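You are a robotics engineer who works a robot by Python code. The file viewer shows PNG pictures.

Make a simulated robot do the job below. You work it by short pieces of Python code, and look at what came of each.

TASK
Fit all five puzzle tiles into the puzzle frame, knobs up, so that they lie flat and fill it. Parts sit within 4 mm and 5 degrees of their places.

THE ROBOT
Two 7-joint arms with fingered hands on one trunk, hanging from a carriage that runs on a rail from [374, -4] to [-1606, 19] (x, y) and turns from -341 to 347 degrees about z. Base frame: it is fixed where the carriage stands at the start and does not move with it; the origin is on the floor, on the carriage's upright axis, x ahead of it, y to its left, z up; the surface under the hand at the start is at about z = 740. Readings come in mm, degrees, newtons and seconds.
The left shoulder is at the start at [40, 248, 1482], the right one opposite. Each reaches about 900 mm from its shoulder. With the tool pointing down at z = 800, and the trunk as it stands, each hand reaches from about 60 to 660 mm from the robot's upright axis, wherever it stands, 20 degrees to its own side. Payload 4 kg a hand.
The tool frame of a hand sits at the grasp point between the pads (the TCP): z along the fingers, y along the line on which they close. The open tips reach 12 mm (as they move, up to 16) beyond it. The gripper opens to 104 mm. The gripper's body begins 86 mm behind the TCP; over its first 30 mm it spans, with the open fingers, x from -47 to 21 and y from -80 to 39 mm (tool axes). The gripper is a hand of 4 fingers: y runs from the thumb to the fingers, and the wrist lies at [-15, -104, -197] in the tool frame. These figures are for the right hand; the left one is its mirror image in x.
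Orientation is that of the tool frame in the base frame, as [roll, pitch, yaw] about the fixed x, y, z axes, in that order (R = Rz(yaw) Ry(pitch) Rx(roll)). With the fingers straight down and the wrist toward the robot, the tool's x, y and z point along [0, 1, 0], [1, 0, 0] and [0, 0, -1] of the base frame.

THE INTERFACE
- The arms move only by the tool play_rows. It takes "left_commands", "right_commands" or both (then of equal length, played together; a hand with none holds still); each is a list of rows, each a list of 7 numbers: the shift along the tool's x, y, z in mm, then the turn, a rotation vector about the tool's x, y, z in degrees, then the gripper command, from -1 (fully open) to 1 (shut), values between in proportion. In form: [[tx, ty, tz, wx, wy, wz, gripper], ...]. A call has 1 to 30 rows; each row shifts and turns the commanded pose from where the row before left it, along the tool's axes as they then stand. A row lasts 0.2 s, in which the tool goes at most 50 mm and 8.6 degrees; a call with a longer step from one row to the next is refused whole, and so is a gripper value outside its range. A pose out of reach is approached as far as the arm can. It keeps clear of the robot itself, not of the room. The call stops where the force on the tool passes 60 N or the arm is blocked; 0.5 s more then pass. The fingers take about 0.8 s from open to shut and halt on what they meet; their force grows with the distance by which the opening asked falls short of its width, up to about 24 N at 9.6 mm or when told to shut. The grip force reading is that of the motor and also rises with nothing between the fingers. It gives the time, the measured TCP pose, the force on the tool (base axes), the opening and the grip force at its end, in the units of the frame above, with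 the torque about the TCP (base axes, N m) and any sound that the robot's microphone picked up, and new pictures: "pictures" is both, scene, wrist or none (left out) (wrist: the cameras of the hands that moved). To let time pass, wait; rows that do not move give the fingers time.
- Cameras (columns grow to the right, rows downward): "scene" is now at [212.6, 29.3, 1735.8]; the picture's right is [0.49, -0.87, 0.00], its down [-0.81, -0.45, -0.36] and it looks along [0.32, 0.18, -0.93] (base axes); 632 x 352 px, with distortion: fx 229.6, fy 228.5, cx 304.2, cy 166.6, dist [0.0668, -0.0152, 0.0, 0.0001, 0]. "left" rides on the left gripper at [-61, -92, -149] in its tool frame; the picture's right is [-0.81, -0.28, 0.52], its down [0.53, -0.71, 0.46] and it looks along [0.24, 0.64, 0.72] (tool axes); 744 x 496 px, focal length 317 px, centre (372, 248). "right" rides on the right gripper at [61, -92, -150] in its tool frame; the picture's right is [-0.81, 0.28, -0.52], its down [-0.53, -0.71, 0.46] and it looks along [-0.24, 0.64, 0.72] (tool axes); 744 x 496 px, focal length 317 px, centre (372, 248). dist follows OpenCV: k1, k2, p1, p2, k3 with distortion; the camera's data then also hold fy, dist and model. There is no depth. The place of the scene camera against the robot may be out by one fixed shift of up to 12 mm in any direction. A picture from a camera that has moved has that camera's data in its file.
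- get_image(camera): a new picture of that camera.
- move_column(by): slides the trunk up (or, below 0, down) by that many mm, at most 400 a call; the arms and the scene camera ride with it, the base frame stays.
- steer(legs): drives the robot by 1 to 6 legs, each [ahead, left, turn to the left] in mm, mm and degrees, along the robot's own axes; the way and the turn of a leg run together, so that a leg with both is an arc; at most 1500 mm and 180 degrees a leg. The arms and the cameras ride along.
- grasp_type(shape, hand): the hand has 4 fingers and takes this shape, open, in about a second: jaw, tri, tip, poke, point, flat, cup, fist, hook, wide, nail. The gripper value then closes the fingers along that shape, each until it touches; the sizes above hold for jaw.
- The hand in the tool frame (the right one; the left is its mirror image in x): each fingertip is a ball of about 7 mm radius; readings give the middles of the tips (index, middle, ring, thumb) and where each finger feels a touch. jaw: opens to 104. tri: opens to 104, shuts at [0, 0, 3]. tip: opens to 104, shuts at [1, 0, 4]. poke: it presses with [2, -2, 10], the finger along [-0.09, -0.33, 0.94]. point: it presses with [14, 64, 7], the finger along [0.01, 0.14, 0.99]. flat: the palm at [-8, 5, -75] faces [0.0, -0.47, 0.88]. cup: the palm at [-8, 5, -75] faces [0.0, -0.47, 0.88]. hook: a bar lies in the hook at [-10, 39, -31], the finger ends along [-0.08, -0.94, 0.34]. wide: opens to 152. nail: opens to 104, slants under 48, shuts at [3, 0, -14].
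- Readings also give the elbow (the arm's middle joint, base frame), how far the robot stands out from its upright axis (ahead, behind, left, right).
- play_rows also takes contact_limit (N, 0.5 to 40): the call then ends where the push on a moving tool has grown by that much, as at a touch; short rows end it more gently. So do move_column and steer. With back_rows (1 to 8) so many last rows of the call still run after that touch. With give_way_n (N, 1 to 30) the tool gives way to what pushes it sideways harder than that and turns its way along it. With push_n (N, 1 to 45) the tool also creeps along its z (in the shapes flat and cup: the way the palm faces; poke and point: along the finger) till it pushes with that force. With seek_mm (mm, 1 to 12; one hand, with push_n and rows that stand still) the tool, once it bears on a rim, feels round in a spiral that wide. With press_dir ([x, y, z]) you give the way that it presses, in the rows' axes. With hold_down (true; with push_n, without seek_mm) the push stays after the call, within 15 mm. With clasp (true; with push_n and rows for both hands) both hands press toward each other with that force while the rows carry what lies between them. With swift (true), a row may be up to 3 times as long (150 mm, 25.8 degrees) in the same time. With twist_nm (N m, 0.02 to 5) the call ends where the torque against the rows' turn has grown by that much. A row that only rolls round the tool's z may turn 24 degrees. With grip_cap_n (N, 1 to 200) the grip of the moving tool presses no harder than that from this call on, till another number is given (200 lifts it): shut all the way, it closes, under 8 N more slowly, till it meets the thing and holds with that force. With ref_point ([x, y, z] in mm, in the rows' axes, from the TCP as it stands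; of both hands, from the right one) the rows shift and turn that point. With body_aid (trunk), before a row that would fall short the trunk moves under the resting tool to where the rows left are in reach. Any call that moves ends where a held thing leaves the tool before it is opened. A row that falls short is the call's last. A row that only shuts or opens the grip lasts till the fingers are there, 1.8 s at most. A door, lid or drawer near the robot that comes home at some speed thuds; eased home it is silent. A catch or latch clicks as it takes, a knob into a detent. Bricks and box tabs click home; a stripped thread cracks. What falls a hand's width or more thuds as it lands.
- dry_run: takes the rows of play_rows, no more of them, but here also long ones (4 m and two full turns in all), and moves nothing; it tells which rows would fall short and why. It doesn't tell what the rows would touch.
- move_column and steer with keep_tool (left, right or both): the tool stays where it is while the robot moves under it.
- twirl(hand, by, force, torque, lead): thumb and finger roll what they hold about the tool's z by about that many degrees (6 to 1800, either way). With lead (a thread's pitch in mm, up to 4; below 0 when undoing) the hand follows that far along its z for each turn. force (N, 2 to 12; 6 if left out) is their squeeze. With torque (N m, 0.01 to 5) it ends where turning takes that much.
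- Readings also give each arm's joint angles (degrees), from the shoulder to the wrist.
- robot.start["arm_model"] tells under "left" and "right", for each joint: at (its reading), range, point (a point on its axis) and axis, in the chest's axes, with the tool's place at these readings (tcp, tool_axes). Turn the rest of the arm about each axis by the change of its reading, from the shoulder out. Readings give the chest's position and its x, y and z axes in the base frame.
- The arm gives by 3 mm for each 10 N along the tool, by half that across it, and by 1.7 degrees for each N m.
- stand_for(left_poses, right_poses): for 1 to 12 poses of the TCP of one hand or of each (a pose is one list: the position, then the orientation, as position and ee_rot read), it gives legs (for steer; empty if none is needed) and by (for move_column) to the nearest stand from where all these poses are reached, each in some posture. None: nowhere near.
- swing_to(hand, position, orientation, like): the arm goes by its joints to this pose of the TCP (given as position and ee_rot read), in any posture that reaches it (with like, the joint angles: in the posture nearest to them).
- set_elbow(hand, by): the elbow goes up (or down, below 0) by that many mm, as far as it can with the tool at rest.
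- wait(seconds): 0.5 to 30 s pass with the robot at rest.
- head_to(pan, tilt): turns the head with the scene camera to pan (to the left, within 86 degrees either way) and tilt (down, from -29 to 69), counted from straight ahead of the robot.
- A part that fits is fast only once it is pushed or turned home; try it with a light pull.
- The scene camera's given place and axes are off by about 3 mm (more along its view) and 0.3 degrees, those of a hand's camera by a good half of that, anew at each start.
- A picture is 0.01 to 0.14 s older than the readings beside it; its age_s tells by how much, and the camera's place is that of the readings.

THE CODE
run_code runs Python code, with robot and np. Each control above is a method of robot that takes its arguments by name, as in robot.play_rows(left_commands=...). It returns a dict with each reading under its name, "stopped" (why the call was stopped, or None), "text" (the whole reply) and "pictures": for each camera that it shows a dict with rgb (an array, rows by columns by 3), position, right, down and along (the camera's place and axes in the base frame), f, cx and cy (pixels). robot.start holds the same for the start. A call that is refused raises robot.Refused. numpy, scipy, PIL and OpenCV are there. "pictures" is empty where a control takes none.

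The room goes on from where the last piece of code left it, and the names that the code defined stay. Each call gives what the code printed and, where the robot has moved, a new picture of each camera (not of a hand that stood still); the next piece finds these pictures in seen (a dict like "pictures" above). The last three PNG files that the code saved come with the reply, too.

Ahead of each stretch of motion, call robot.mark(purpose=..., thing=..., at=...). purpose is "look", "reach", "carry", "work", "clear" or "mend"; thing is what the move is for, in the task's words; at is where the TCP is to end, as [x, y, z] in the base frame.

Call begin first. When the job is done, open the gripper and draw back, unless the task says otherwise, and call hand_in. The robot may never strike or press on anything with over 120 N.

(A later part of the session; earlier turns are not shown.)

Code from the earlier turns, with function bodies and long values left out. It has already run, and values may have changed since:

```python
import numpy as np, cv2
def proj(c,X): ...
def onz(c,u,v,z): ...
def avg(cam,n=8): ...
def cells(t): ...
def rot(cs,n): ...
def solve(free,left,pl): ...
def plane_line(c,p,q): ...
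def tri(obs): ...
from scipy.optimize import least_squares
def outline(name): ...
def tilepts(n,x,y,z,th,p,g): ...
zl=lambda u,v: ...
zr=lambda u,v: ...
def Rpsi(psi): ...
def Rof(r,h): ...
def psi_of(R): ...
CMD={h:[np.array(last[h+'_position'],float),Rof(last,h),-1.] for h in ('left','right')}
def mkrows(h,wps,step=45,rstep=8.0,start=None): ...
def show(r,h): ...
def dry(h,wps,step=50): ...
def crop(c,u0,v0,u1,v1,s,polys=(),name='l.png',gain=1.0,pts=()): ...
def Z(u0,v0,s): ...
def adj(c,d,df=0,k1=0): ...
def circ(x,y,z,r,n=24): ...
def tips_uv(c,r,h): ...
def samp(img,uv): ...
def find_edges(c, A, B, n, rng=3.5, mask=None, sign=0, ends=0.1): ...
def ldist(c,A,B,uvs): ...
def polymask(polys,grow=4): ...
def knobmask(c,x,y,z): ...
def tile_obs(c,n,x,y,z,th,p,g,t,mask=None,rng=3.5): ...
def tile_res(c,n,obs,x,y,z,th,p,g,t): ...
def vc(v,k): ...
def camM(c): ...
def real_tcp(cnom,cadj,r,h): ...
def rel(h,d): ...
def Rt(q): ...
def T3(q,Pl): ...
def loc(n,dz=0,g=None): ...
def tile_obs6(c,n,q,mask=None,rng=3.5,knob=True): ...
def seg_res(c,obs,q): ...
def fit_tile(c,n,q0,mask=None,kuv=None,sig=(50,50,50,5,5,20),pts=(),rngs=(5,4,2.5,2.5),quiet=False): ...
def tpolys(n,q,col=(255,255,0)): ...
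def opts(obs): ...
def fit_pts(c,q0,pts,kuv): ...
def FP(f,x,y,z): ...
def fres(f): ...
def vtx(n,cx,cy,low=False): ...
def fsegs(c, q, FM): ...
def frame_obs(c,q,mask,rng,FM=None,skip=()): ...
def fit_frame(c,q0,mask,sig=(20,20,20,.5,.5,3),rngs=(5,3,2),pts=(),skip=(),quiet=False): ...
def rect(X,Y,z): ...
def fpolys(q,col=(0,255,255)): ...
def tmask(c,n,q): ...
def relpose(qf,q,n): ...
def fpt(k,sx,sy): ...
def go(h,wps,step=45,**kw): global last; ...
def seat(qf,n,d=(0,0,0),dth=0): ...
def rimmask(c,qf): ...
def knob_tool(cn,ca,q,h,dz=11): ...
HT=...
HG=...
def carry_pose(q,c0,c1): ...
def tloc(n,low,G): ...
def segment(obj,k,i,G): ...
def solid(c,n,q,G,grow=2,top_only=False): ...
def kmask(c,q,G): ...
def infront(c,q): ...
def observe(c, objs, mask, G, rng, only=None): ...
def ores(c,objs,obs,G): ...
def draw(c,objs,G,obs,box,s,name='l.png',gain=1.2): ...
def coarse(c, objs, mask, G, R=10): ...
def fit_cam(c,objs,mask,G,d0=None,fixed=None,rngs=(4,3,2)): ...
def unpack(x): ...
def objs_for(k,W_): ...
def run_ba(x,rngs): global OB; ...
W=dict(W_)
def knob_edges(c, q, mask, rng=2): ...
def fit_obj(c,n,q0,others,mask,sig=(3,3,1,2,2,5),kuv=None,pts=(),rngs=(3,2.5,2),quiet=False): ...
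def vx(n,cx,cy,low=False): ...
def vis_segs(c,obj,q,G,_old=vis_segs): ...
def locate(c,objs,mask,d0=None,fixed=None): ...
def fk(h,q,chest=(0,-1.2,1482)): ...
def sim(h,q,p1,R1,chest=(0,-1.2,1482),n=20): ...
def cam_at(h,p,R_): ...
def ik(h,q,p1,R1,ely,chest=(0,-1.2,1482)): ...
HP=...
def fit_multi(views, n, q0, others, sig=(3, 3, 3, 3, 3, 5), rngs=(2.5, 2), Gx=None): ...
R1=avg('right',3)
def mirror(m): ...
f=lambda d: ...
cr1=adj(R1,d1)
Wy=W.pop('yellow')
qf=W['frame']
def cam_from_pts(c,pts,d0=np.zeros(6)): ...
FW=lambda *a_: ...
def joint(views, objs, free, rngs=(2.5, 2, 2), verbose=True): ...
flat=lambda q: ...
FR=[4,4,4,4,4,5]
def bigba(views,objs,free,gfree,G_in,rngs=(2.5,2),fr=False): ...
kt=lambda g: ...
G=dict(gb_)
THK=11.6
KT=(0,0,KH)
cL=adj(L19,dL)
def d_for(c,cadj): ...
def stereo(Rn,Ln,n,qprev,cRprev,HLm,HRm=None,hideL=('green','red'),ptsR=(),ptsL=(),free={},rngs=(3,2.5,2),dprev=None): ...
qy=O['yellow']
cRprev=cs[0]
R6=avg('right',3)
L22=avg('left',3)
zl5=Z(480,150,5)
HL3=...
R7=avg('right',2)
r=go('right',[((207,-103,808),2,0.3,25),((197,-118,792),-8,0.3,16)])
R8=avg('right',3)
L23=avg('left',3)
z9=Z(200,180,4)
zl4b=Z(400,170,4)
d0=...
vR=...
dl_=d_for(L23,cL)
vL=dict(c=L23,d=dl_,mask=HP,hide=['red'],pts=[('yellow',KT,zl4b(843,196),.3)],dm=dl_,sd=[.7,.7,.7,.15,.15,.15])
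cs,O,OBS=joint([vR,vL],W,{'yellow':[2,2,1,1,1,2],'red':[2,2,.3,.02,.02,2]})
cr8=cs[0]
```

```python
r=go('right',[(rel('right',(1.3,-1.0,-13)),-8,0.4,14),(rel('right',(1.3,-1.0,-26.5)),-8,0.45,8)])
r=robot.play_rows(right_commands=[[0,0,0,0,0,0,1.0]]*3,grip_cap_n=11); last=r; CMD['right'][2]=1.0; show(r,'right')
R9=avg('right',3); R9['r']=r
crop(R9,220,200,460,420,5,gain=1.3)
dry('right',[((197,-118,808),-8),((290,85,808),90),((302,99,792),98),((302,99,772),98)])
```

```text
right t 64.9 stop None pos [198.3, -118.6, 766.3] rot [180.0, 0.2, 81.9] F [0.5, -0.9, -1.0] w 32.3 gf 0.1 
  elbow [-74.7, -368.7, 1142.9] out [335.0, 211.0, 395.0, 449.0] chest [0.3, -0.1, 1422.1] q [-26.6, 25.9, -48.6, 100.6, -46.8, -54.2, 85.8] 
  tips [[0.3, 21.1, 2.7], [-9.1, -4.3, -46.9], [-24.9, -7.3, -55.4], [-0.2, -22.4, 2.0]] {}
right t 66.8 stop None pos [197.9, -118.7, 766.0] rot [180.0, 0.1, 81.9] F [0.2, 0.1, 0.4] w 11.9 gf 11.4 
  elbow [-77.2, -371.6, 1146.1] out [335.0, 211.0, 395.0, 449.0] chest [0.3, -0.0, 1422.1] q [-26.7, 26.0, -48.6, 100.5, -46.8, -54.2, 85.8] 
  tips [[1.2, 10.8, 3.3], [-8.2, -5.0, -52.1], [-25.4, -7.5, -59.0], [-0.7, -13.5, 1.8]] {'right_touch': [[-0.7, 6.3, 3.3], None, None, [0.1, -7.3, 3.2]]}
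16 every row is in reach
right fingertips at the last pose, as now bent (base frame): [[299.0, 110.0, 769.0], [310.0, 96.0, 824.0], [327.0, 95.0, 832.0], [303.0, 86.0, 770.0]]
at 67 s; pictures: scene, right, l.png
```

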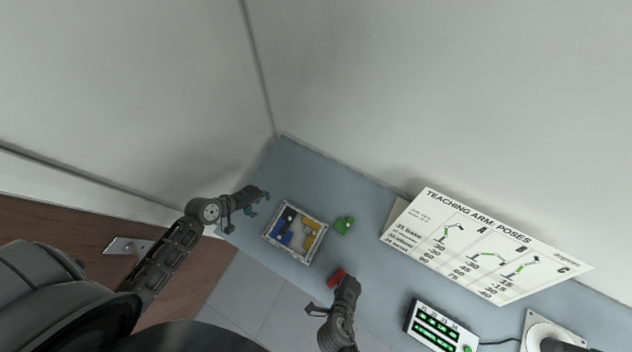

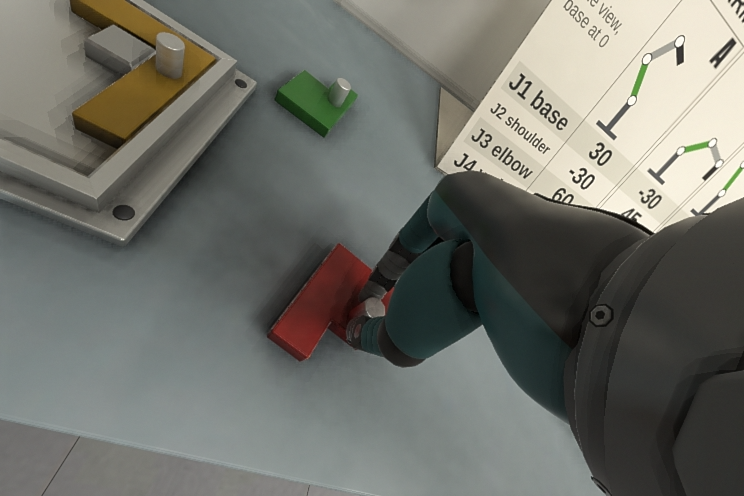

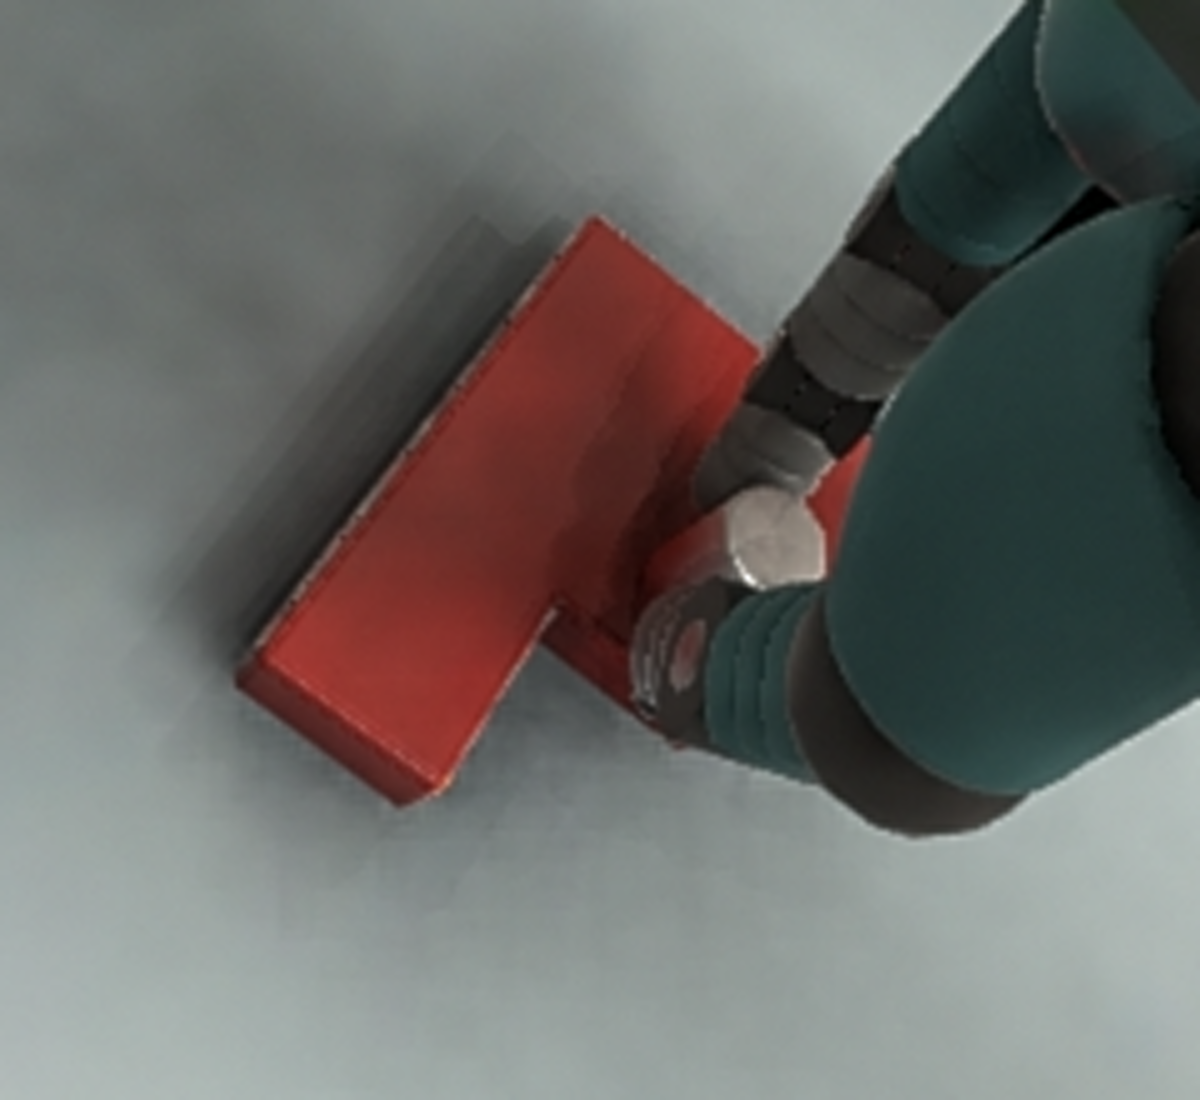

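```python
robot.mark(purpose='carry',thing='red puzzle tile',at=[301,99,773])
r=go('right',[(rel('right',(0,0,10)),-8,1,10),(rel('right',(5,12,44)),0,1,36),((295,86,815),91,1,25),((301.2,99.5,808),98.3,1,15),((301.2,99.5,790),98.3,1,7)])
R10=avg('right',3); R10['r']=r; L24=avg('left',3)
crop(R10,150,100,500,450,4,gain=1.3,name='r.png')
crop(L24,420,150,744,420,4,gain=1.2)
```

```text
right t 71.2 stop None pos [300.9, 100.2, 789.9] rot [-179.9, -0.1, -171.8] F [-0.6, 0.8, -0.7] w 11.9 gf 10.9 
  elbow [261.9, -284.8, 1186.1] out [386.0, 211.0, 395.0, 362.0] chest [0.6, 0.0, 1421.0] q [44.6, 11.8, -105.6, 73.9, 72.7, -25.7, -36.8] 
  tips [[1.2, 10.8, 3.3], [-8.5, -1.9, -59.4], [-24.6, -4.9, -66.3], [-0.4, -12.6, 2.2]] {'right_touch': [[1.2, 6.6, 3.1], None, None, [-0.6, -7.2, 2.7]]}
at 71 s; pictures: scene, right, r.png, l.png
```

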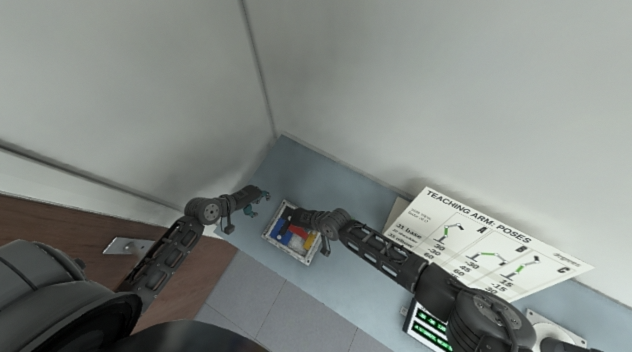

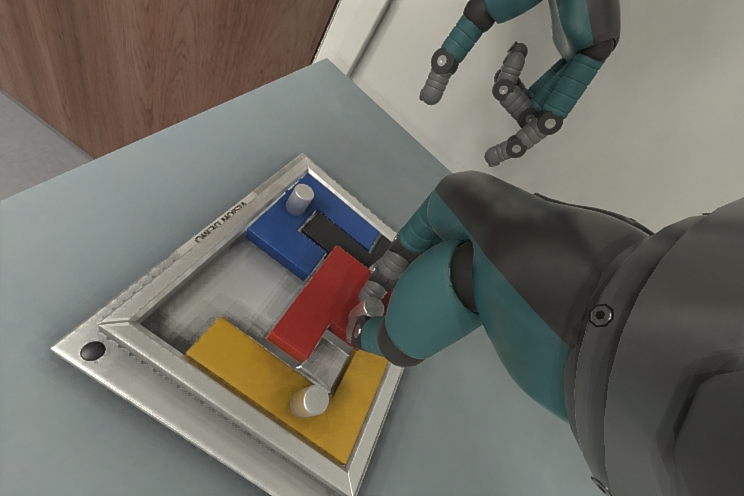

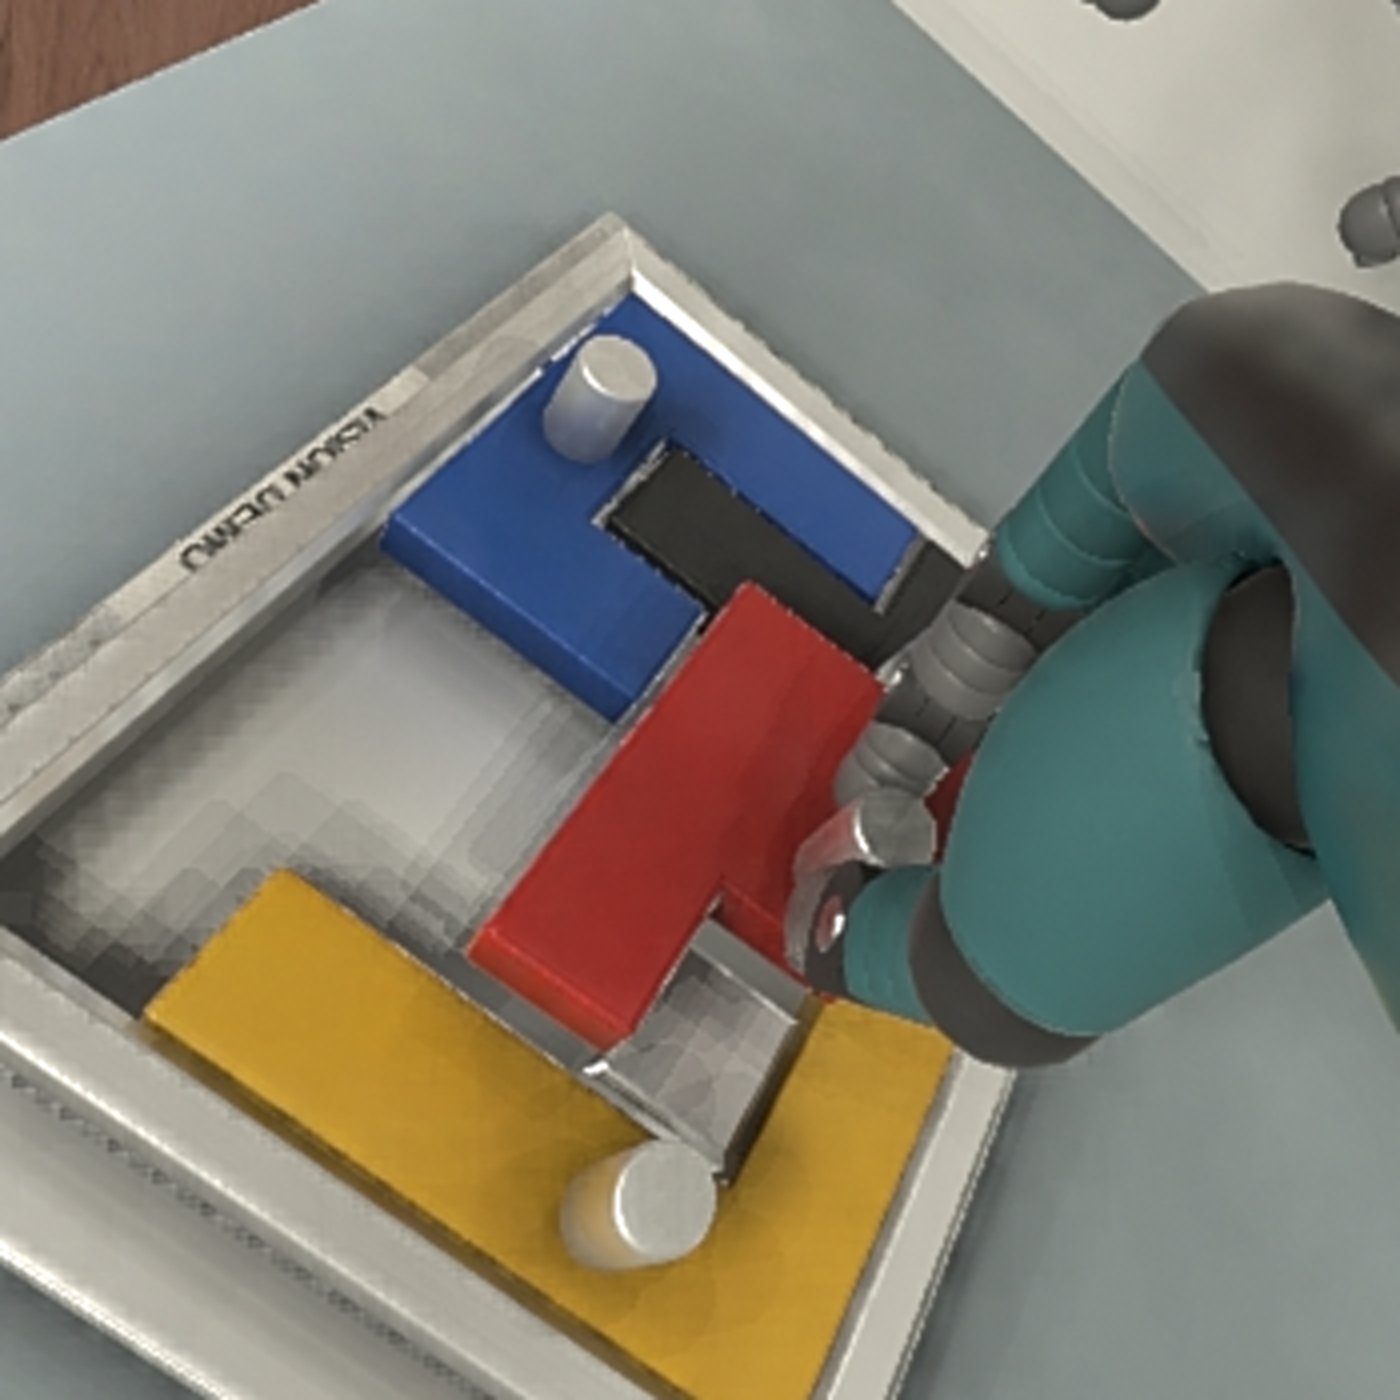

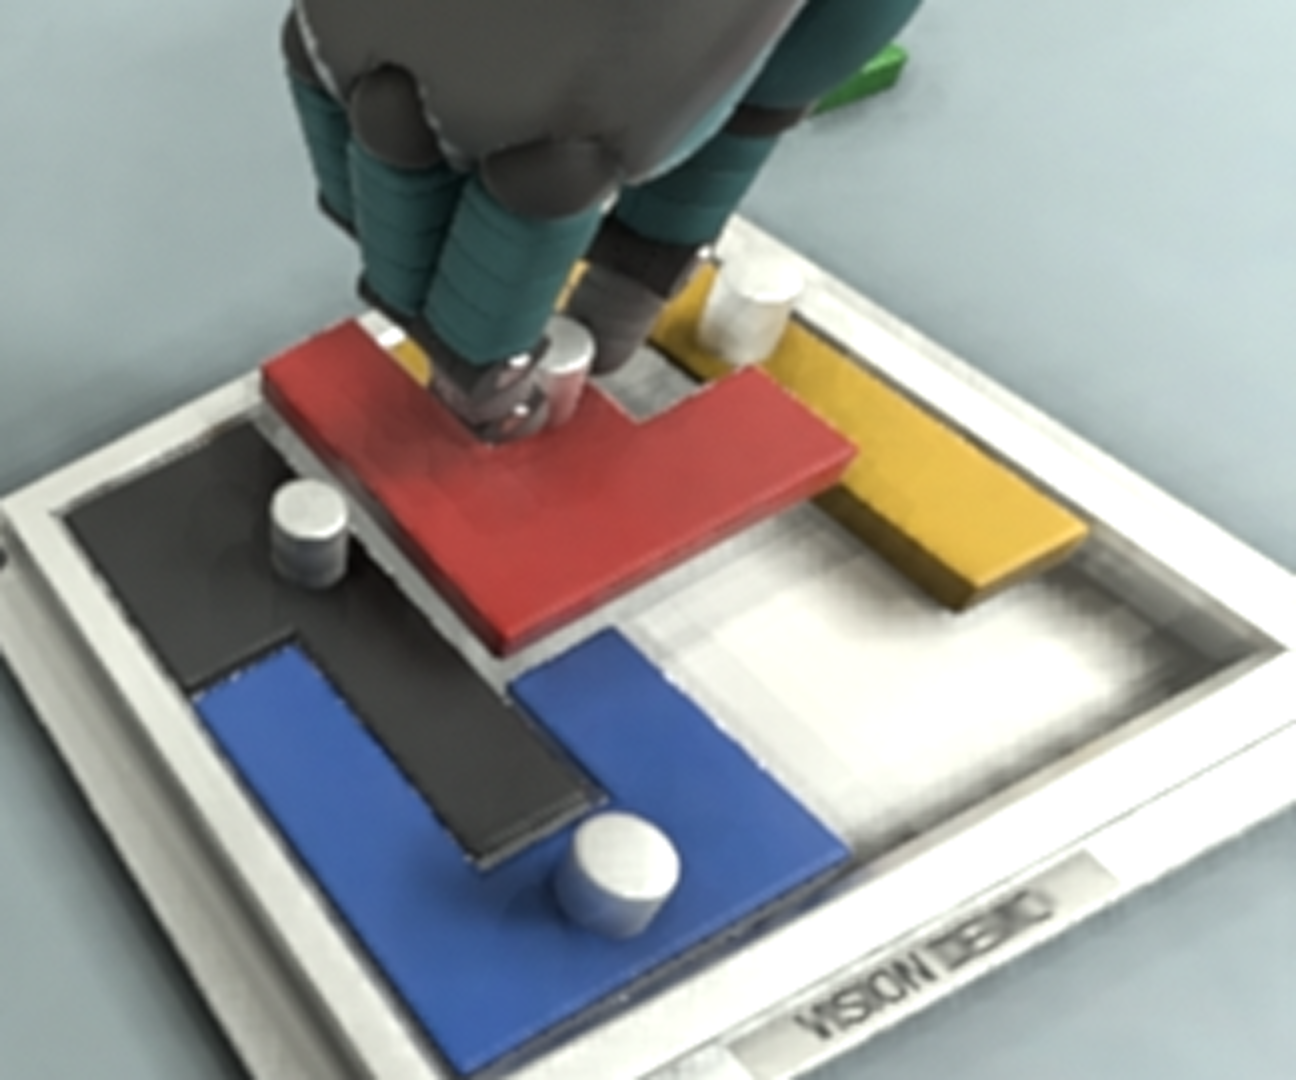

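```python
zr=Z(150,100,4); zl_=Z(420,150,4)
Wr=W.pop('red')
HL4=HP|polymask([[zl_(*p) for p in [(280,-600),(1296,-600),(1296,-100),(920,0),(780,140),(715,275),(640,360),(590,390),(560,430),(490,445),(430,390),(360,305),(320,210),(280,50)]]],3)
d0=cam_from_pts(R10,[(FW(-G['px'],-G['py'],0),(50.5,348.5)),(FW(-G['px'],G['py'],0),zr(611,211)),(T3(W['blue'],KT),zr(618,371)),(T3(W['yellow'],KT),zr(665,1200))],np.array([0,-3,-1,0,0,0.]))
qr0=seat(qf,'red',(0,0,17))
pR=[('red',vx('red',-1.5,1.5),zr(749,581),.7),('red',vx('red',-1.5,-1.5,1),zr(466,961),.7),('blue',KT,zr(618,371),.3),('yellow',KT,zr(665,1200),.3)]
pL=[('red',vx('red',1.5,1.5),zl_(262,368),.7),('red',vx('red',1.5,.5),zl_(352,320),.7),('red',vx('red',-.5,-1.5),zl_(755,365),.7),('red',vx('red',-1.5,-1.5),zl_(860,450),.7),('red',vx('red',-1.5,1.5,1),zl_(497,659),.7)]
dl_=d_for(L24,cL)
f=lambda q:np.concatenate([proj(adj(R10,d0),T3(q,P_))-uv for n,P_,uv,_ in pR if n=='red']+[proj(adj(L24,dl_),T3(q,P_))-uv for n,P_,uv,_ in pL])
qr0=least_squares(f,qr0).x; print(np.round(f(qr0),1))
vR=dict(c=R10,d=d0,mask=HG['right'],pts=pR,dm=np.array([0,-3,-1,-.1,0,.15]),hide=['green'])
vL=dict(c=L24,d=dl_,mask=HL4,hide=['green'],pts=pL,dm=dl_,sd=[1,1,1.5,.15,.15,.15])
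cs,O,OBS=joint([vR,vL],{**W,'red':qr0},{'red':FR,'blue':[.5,.5,.3,.02,.02,.5]})
def edges_frame(n,q,low=True,g=.5):
    return (T3(q,tloc(n,low,dict(G,gb=g,gt=g,THK=11.3)))-qf[:3])@Rt(qf)
np.set_printoptions(suppress=True,linewidth=200)
print('red bottom',np.round(edges_frame('red',O['red']),1).tolist())
for n in ('blue','black','yellow'): print(n,np.round(edges_frame(n,O[n],False)[:,:2],1).tolist())
draw(cs[0],O,G,OBS[0],(130,140,460,480),4,name='r.png',gain=1.3)
draw(cs[1],O,G,OBS[1],(420,170,744,420),4,gain=1.1)
```

```text
pts [ 1.04 -3.9  -2.33  0.07  0.06  0.37] [-0.2  0.2  0.2 -0.1  0.3  0.2 -0.1 -0.4]
[ 0.4  0.6 -0.1 -0.4 -0.4 -0.2  0.6 -0.3 -0.9  0.2  0.3 -0.1  0.8  0.6]
cam [ 0.89 -2.98 -2.11  0.31  0.16  0.34] med 0.39 [('bluetop2', 0.7), ('blacktop4', 1.7), ('blacktop5', 0.9), ('yellowtop5', 0.6)] [[-0.2, -0.7], [-0.6, -1.7], [0.3, -0.3], [-0.7, -0.4]]
cam [-0.86  1.17  3.23  0.12  0.16 -0.19] med 0.24 [] [[-0.9, -0.7], [0.2, -0.9], [-1.2, -0.1], [0.1, -0.2], [0.5, 0.6]]
red off target (frame axes) [ 0.43  0.5  17.  ] yaw,tiltx,tilty [ 0.34 -0.27 -2.49]
blue off target (frame axes) [ 0.37 -0.4   0.38] yaw,tiltx,tilty [ 0.9   0.   -0.01]
red bottom [[-11.3, -51.3, 15.8], [13.7, -51.1, 16.9], [13.5, -25.1, 16.8], [39.5, -25.0, 17.9], [39.3, 1.0, 17.8], [65.3, 1.2, 18.9], [65.2, 26.2, 18.8], [-11.8, 25.7, 15.4]]
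blue [[-63.5, -0.1], [-12.5, 0.7], [-12.9, 25.7], [-38.9, 25.3], [-39.3, 52.3], [12.7, 53.1], [12.3, 78.1], [-64.7, 76.9]]
black [[-38.1, 27.3], [65.0, 27.1], [65.0, 78.1], [14.0, 78.2], [14.0, 52.2], [-38.0, 52.3]]
yellow [[-37.9, -78.5], [65.1, -78.2], [64.9, -1.2], [39.9, -1.3], [40.1, -53.3], [-38.0, -53.5]]
at 71 s; pictures: r.png, l.png
```

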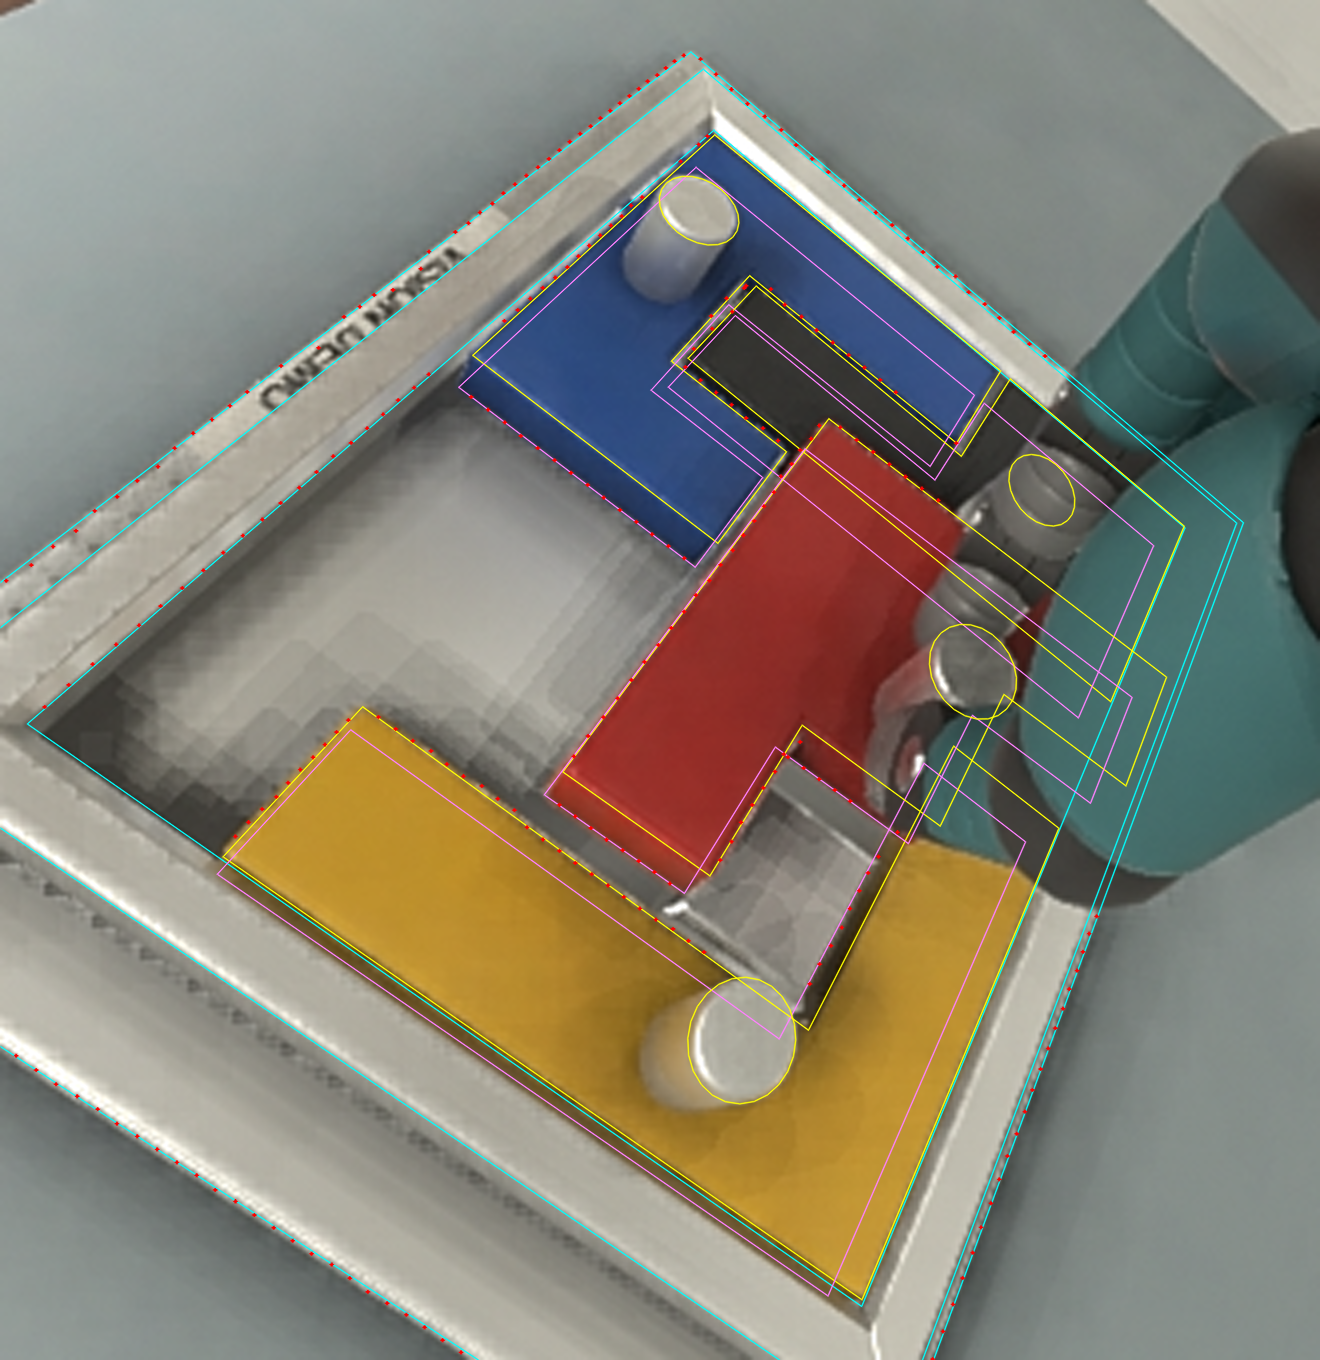

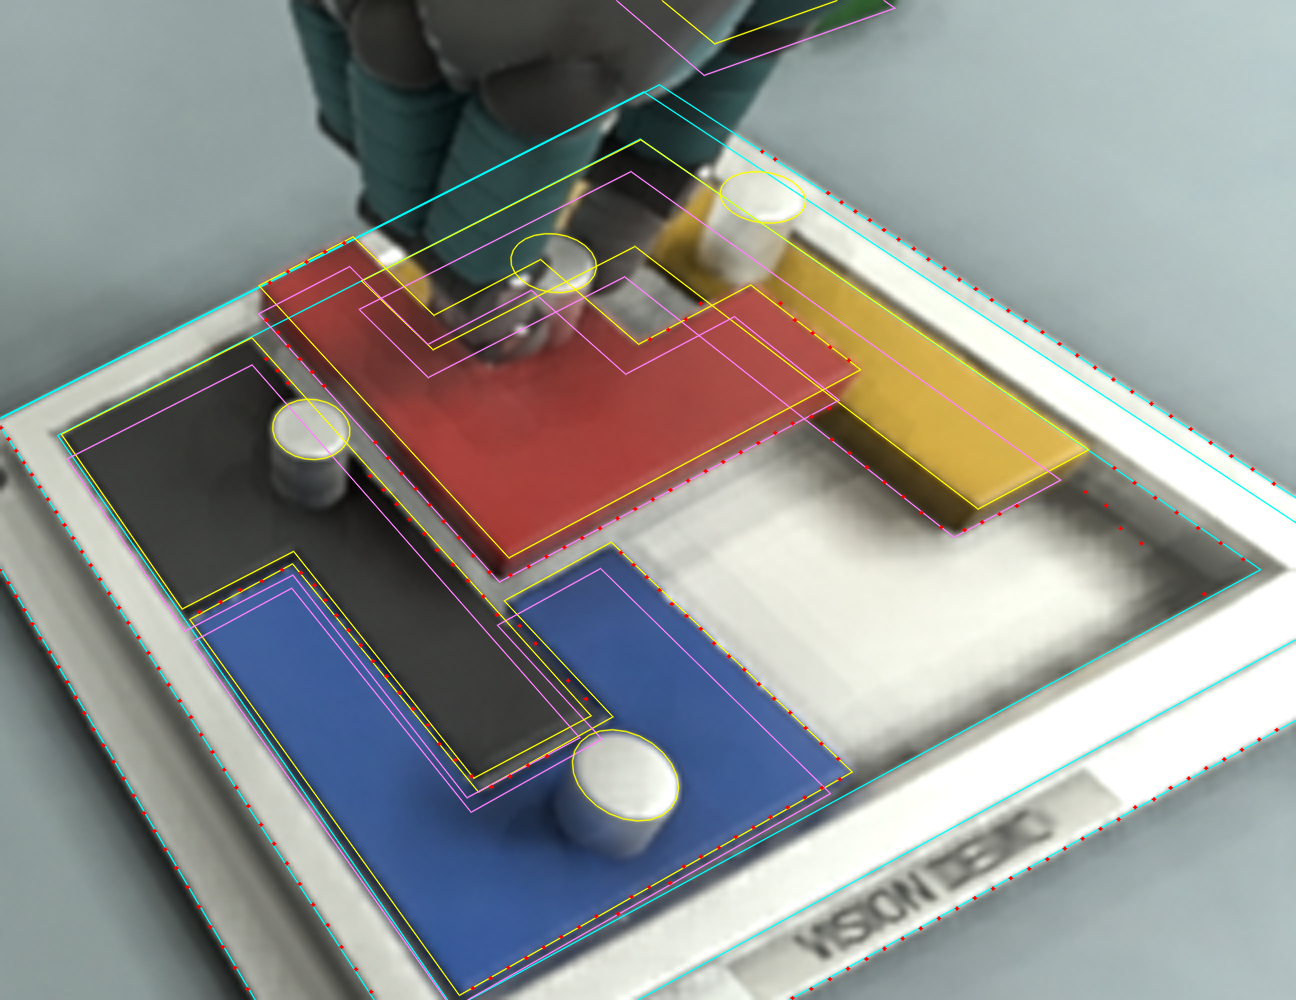

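```python
qr=O['red']; cRprev=cs[0]; W['blue']=O['blue']; dRprev=vR['dfit']
r=go('right',[(rel('right',(0,-0.4,-6)),98.1,1,2)],contact_limit=3)
R11=avg('right',3); R11['r']=r; L25=avg('left',3)
```

```text
right t 72.3 stop None pos [300.9, 98.2, 783.6] rot [-179.9, 0.0, -171.8] F [0.3, 0.4, -0.9] w 11.9 gf 11.3 
  elbow [255.7, -285.4, 1181.0] out [386.0, 211.0, 395.0, 360.0] chest [0.6, 0.1, 1421.0] q [44.0, 11.4, -105.6, 72.4, 73.8, -25.2, -38.6] 
  tips [[1.2, 10.8, 3.3], [-8.5, -1.9, -59.4], [-24.6, -4.9, -66.3], [-0.4, -12.6, 2.2]] {'right_touch': [[1.2, 7.2, 3.6], None, None, [-0.1, -6.7, 3.1]]}
at 72 s; pictures: scene, right
```

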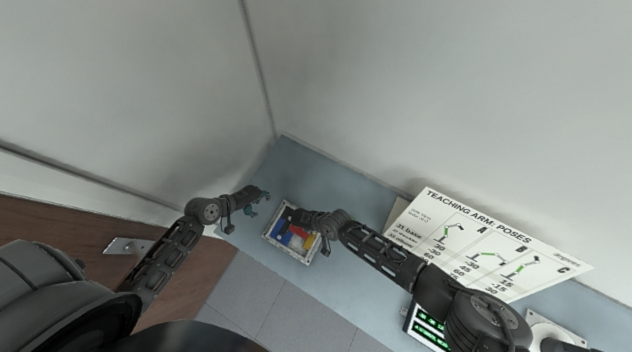

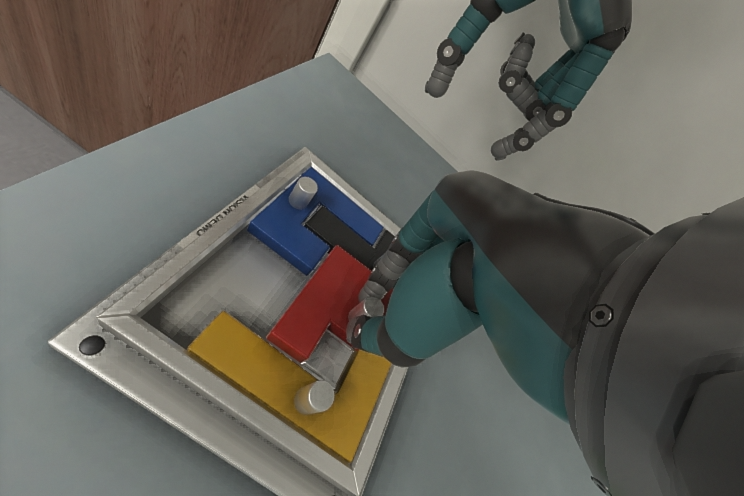

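```python
HL5=HL4|np.roll(HL4,6,0)
cs,O,OBS=stereo(R11,L25,'red',qr,cRprev,HL5,hideL=('green',),dprev=dRprev)
print('red bottom',np.round(edges_frame('red',O['red']),1).tolist())
draw(cs[1],O,G,OBS[1],(440,190,720,380),5,gain=1.1)
```

```text
cam [ 2.35 -3.5  -0.48 -0.3  -0.68  0.25] med 0.39 [('bluetop5', 1.7), ('blacktop4', 0.7), ('yellowtop4', 1.2)] []
cam [-1.07  1.06  3.62  0.09  0.22 -0.23] med 0.24 [('blacktop0', 1.7)] []
red off target (frame axes) [ 0.95 -0.35 10.58] yaw,tiltx,tilty [ 0.38 -1.04 -2.23]
red bottom [[-10.9, -52.3, 10.1], [14.1, -52.1, 11.1], [14.0, -26.1, 10.6], [40.0, -26.0, 11.6], [39.8, 0.0, 11.1], [65.8, 0.2, 12.1], [65.6, 25.2, 11.7], [-11.3, 24.7, 8.7]]
at 72 s; pictures: l.png
```

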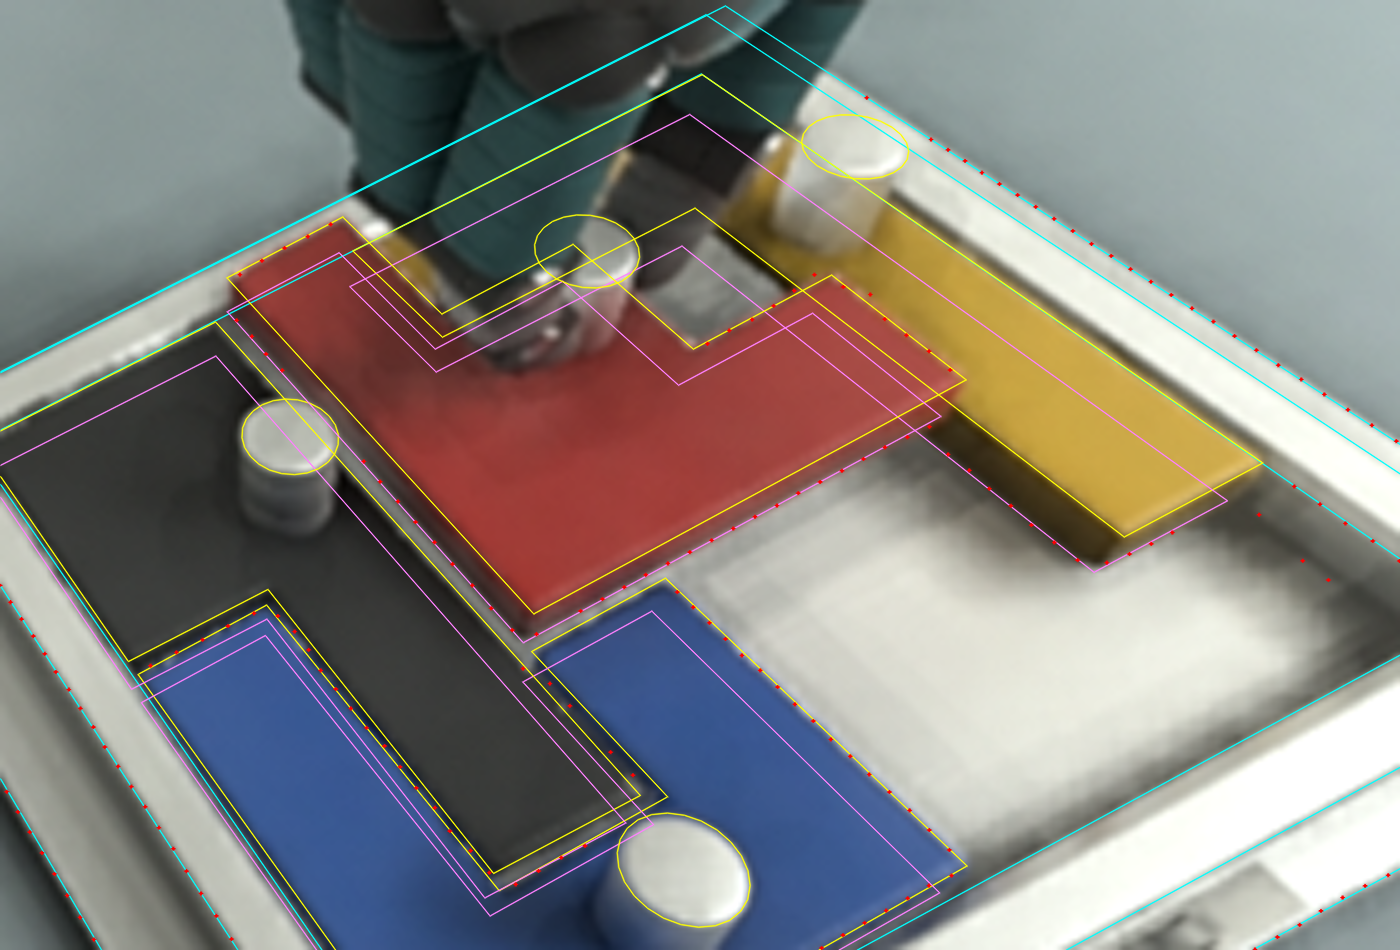

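```python
qr=O['red']; cRprev=cs[0]
r=go('right',[(rel('right',(-1.3,0.3,-0.2)),98.0,1,2)])
r=go('right',[(rel('right',(0,0,-11.8)),98.0,1,2)],contact_limit=3.5)
R12=avg('right',3); R12['r']=r; L26=avg('left',3)
crop(L26,440,190,720,380,5,gain=1.1)
```

```text
right t 72.8 stop None pos [299.4, 99.4, 783.5] rot [-179.9, -0.1, -171.8] F [0.5, -0.3, -1.5] w 11.9 gf 11.2 
  elbow [255.7, -285.4, 1181.0] out [386.0, 211.0, 395.0, 359.0] chest [0.7, 0.1, 1421.0] q [43.9, 11.3, -105.6, 72.3, 73.7, -25.2, -38.5] 
  tips [[1.2, 10.8, 3.3], [-8.5, -1.9, -59.4], [-24.6, -4.9, -66.3], [-0.4, -12.6, 2.2]] {'right_touch': [[1.2, 6.6, 3.2], None, None, [0.1, -7.0, 3.2]]}
right t 74.5 stop None pos [299.4, 100.7, 772.7] rot [180.0, -0.1, -171.8] F [-0.7, -0.4, 1.9] w 12.0 gf 11.4 
  elbow [257.6, -278.1, 1181.4] out [386.0, 211.0, 395.0, 353.0] chest [0.6, -0.5, 1421.8] q [43.4, 9.9, -106.6, 69.4, 76.7, -23.8, -41.4] 
  tips [[1.2, 10.8, 3.3], [-8.5, -1.9, -59.4], [-24.6, -4.9, -66.3], [0.5, -12.6, 2.0]] {'right_touch': [[0.6, 5.4, 2.9], None, None, [0.6, -6.5, 1.6]]}
at 75 s; pictures: scene, right, l.png
```

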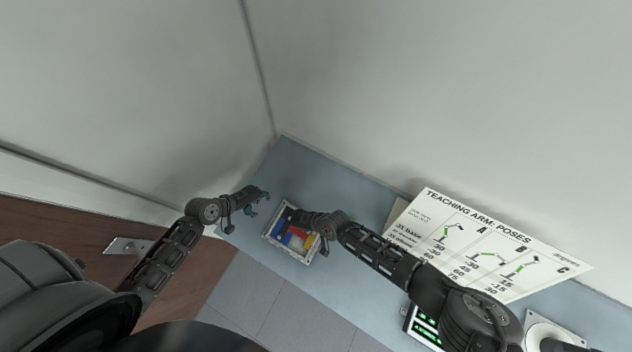

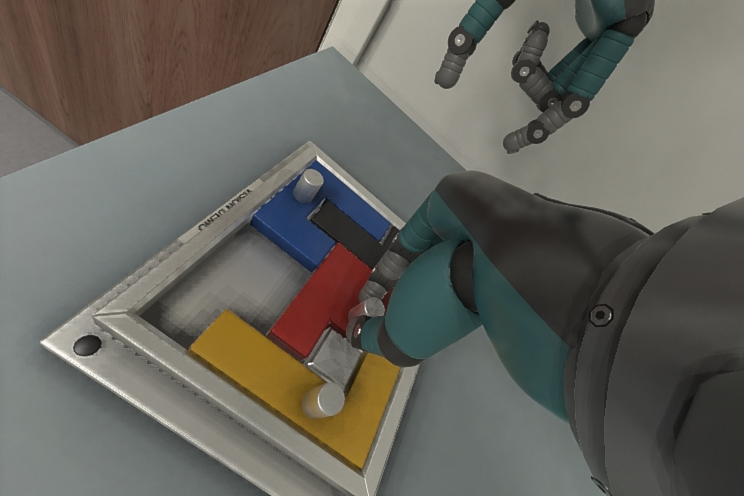

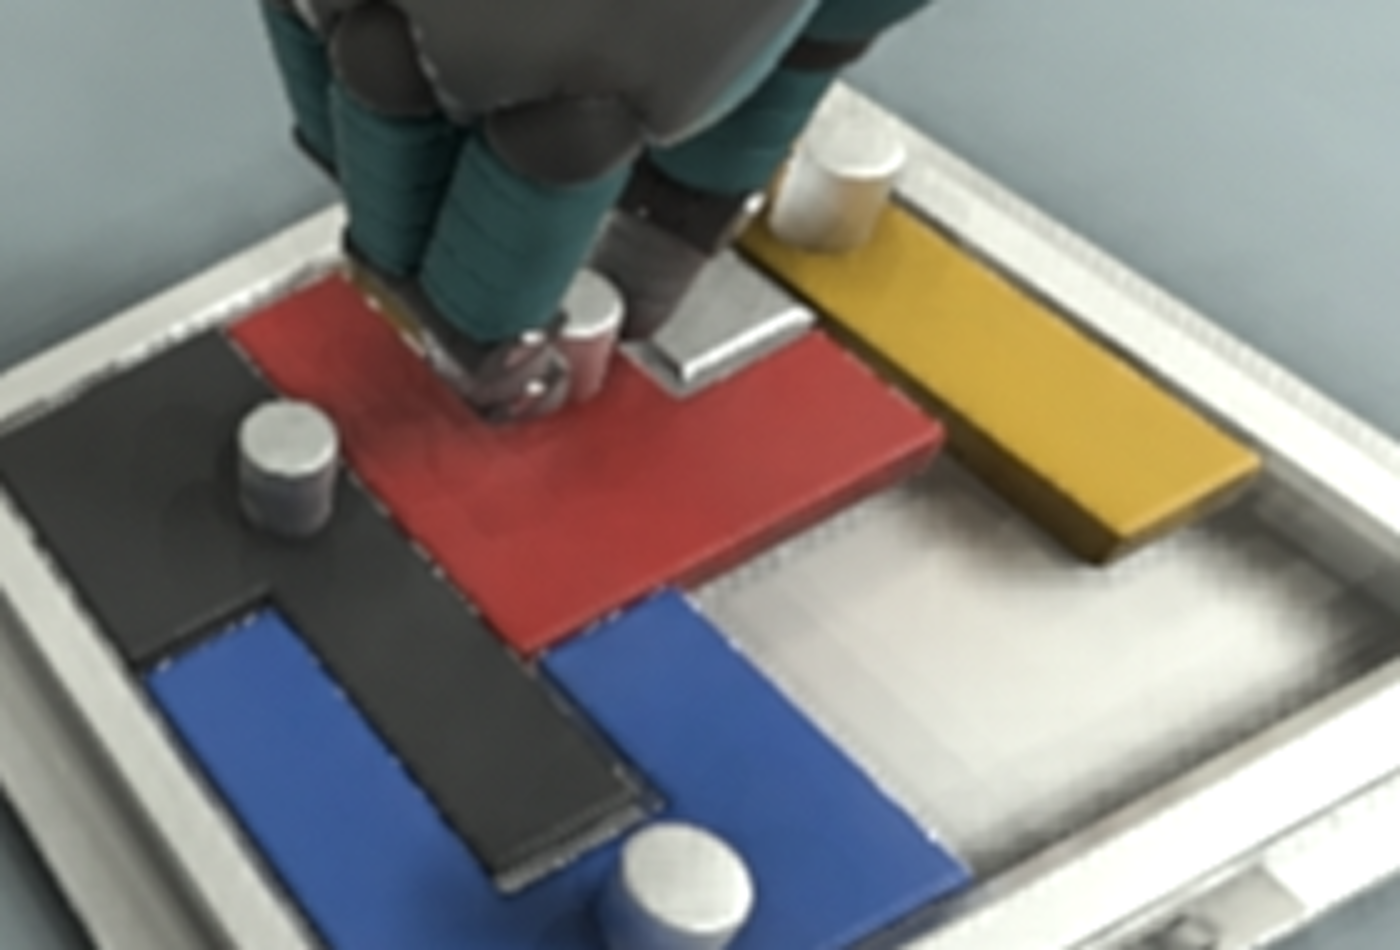

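```python
HL6=HL4|np.roll(HL4,6,0)|np.roll(HL4,14,0)
zq=Z(440,190,5)
cs,O,OBS=stereo(R12,L26,'red',qr,cRprev,HL6,hideL=('green',),dprev=dRprev,free={'blue':[1.5,1.5,.3,.02,.02,1]},ptsL=[('blue',KT,zq(688,885),.3),('red',vx('red',-1.5,-1.5),zq(944,430),.7),('red',vx('red',1.5,1.5),zq(229,326),.7)])
for n in ('red','blue','yellow'): print(n,np.round(edges_frame(n,O[n],n=='red'),1).tolist())
draw(cs[1],O,G,OBS[1],(440,190,720,420),5,gain=1.1)
```

```text
cam [ 3.78 -2.54  0.69  0.05 -1.11  0.69] med 0.4 [('bluetop5', 1.7), ('blacktop5', 1.6)] []
cam [-1.52  1.27  4.14  0.05  0.32 -0.29] med 0.21 [('blacktop0', 0.9)] [[-0.6, -1.9], [0.8, -0.1], [-1.3, 0.3]]
red off target (frame axes) [-1.58  2.14  1.01] yaw,tiltx,tilty [ 0.65 -2.03 -1.99]
blue off target (frame axes) [-0.23 -0.36 -0.31] yaw,tiltx,tilty [ 0.24  0.01 -0.01]
red [[-13.3, -50.2, 1.4], [11.7, -49.9, 2.2], [11.5, -23.9, 1.3], [37.4, -23.6, 2.2], [37.2, 2.4, 1.3], [63.2, 2.7, 2.2], [62.9, 27.6, 1.3], [-14.0, 26.8, -1.4]]
blue [[-64.6, 0.1, 11.3], [-13.6, 0.3, 11.3], [-13.7, 25.3, 11.3], [-39.7, 25.2, 11.3], [-39.8, 52.2, 11.3], [12.2, 52.4, 11.3], [12.1, 77.4, 11.3], [-64.9, 77.1, 11.3]]
yellow [[-37.9, -78.5, 11.5], [65.1, -78.2, 11.7], [64.9, -1.2, 12.3], [39.9, -1.3, 12.3], [40.1, -53.3, 11.8], [-38.0, -53.5, 11.7]]
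at 75 s; pictures: l.png
```

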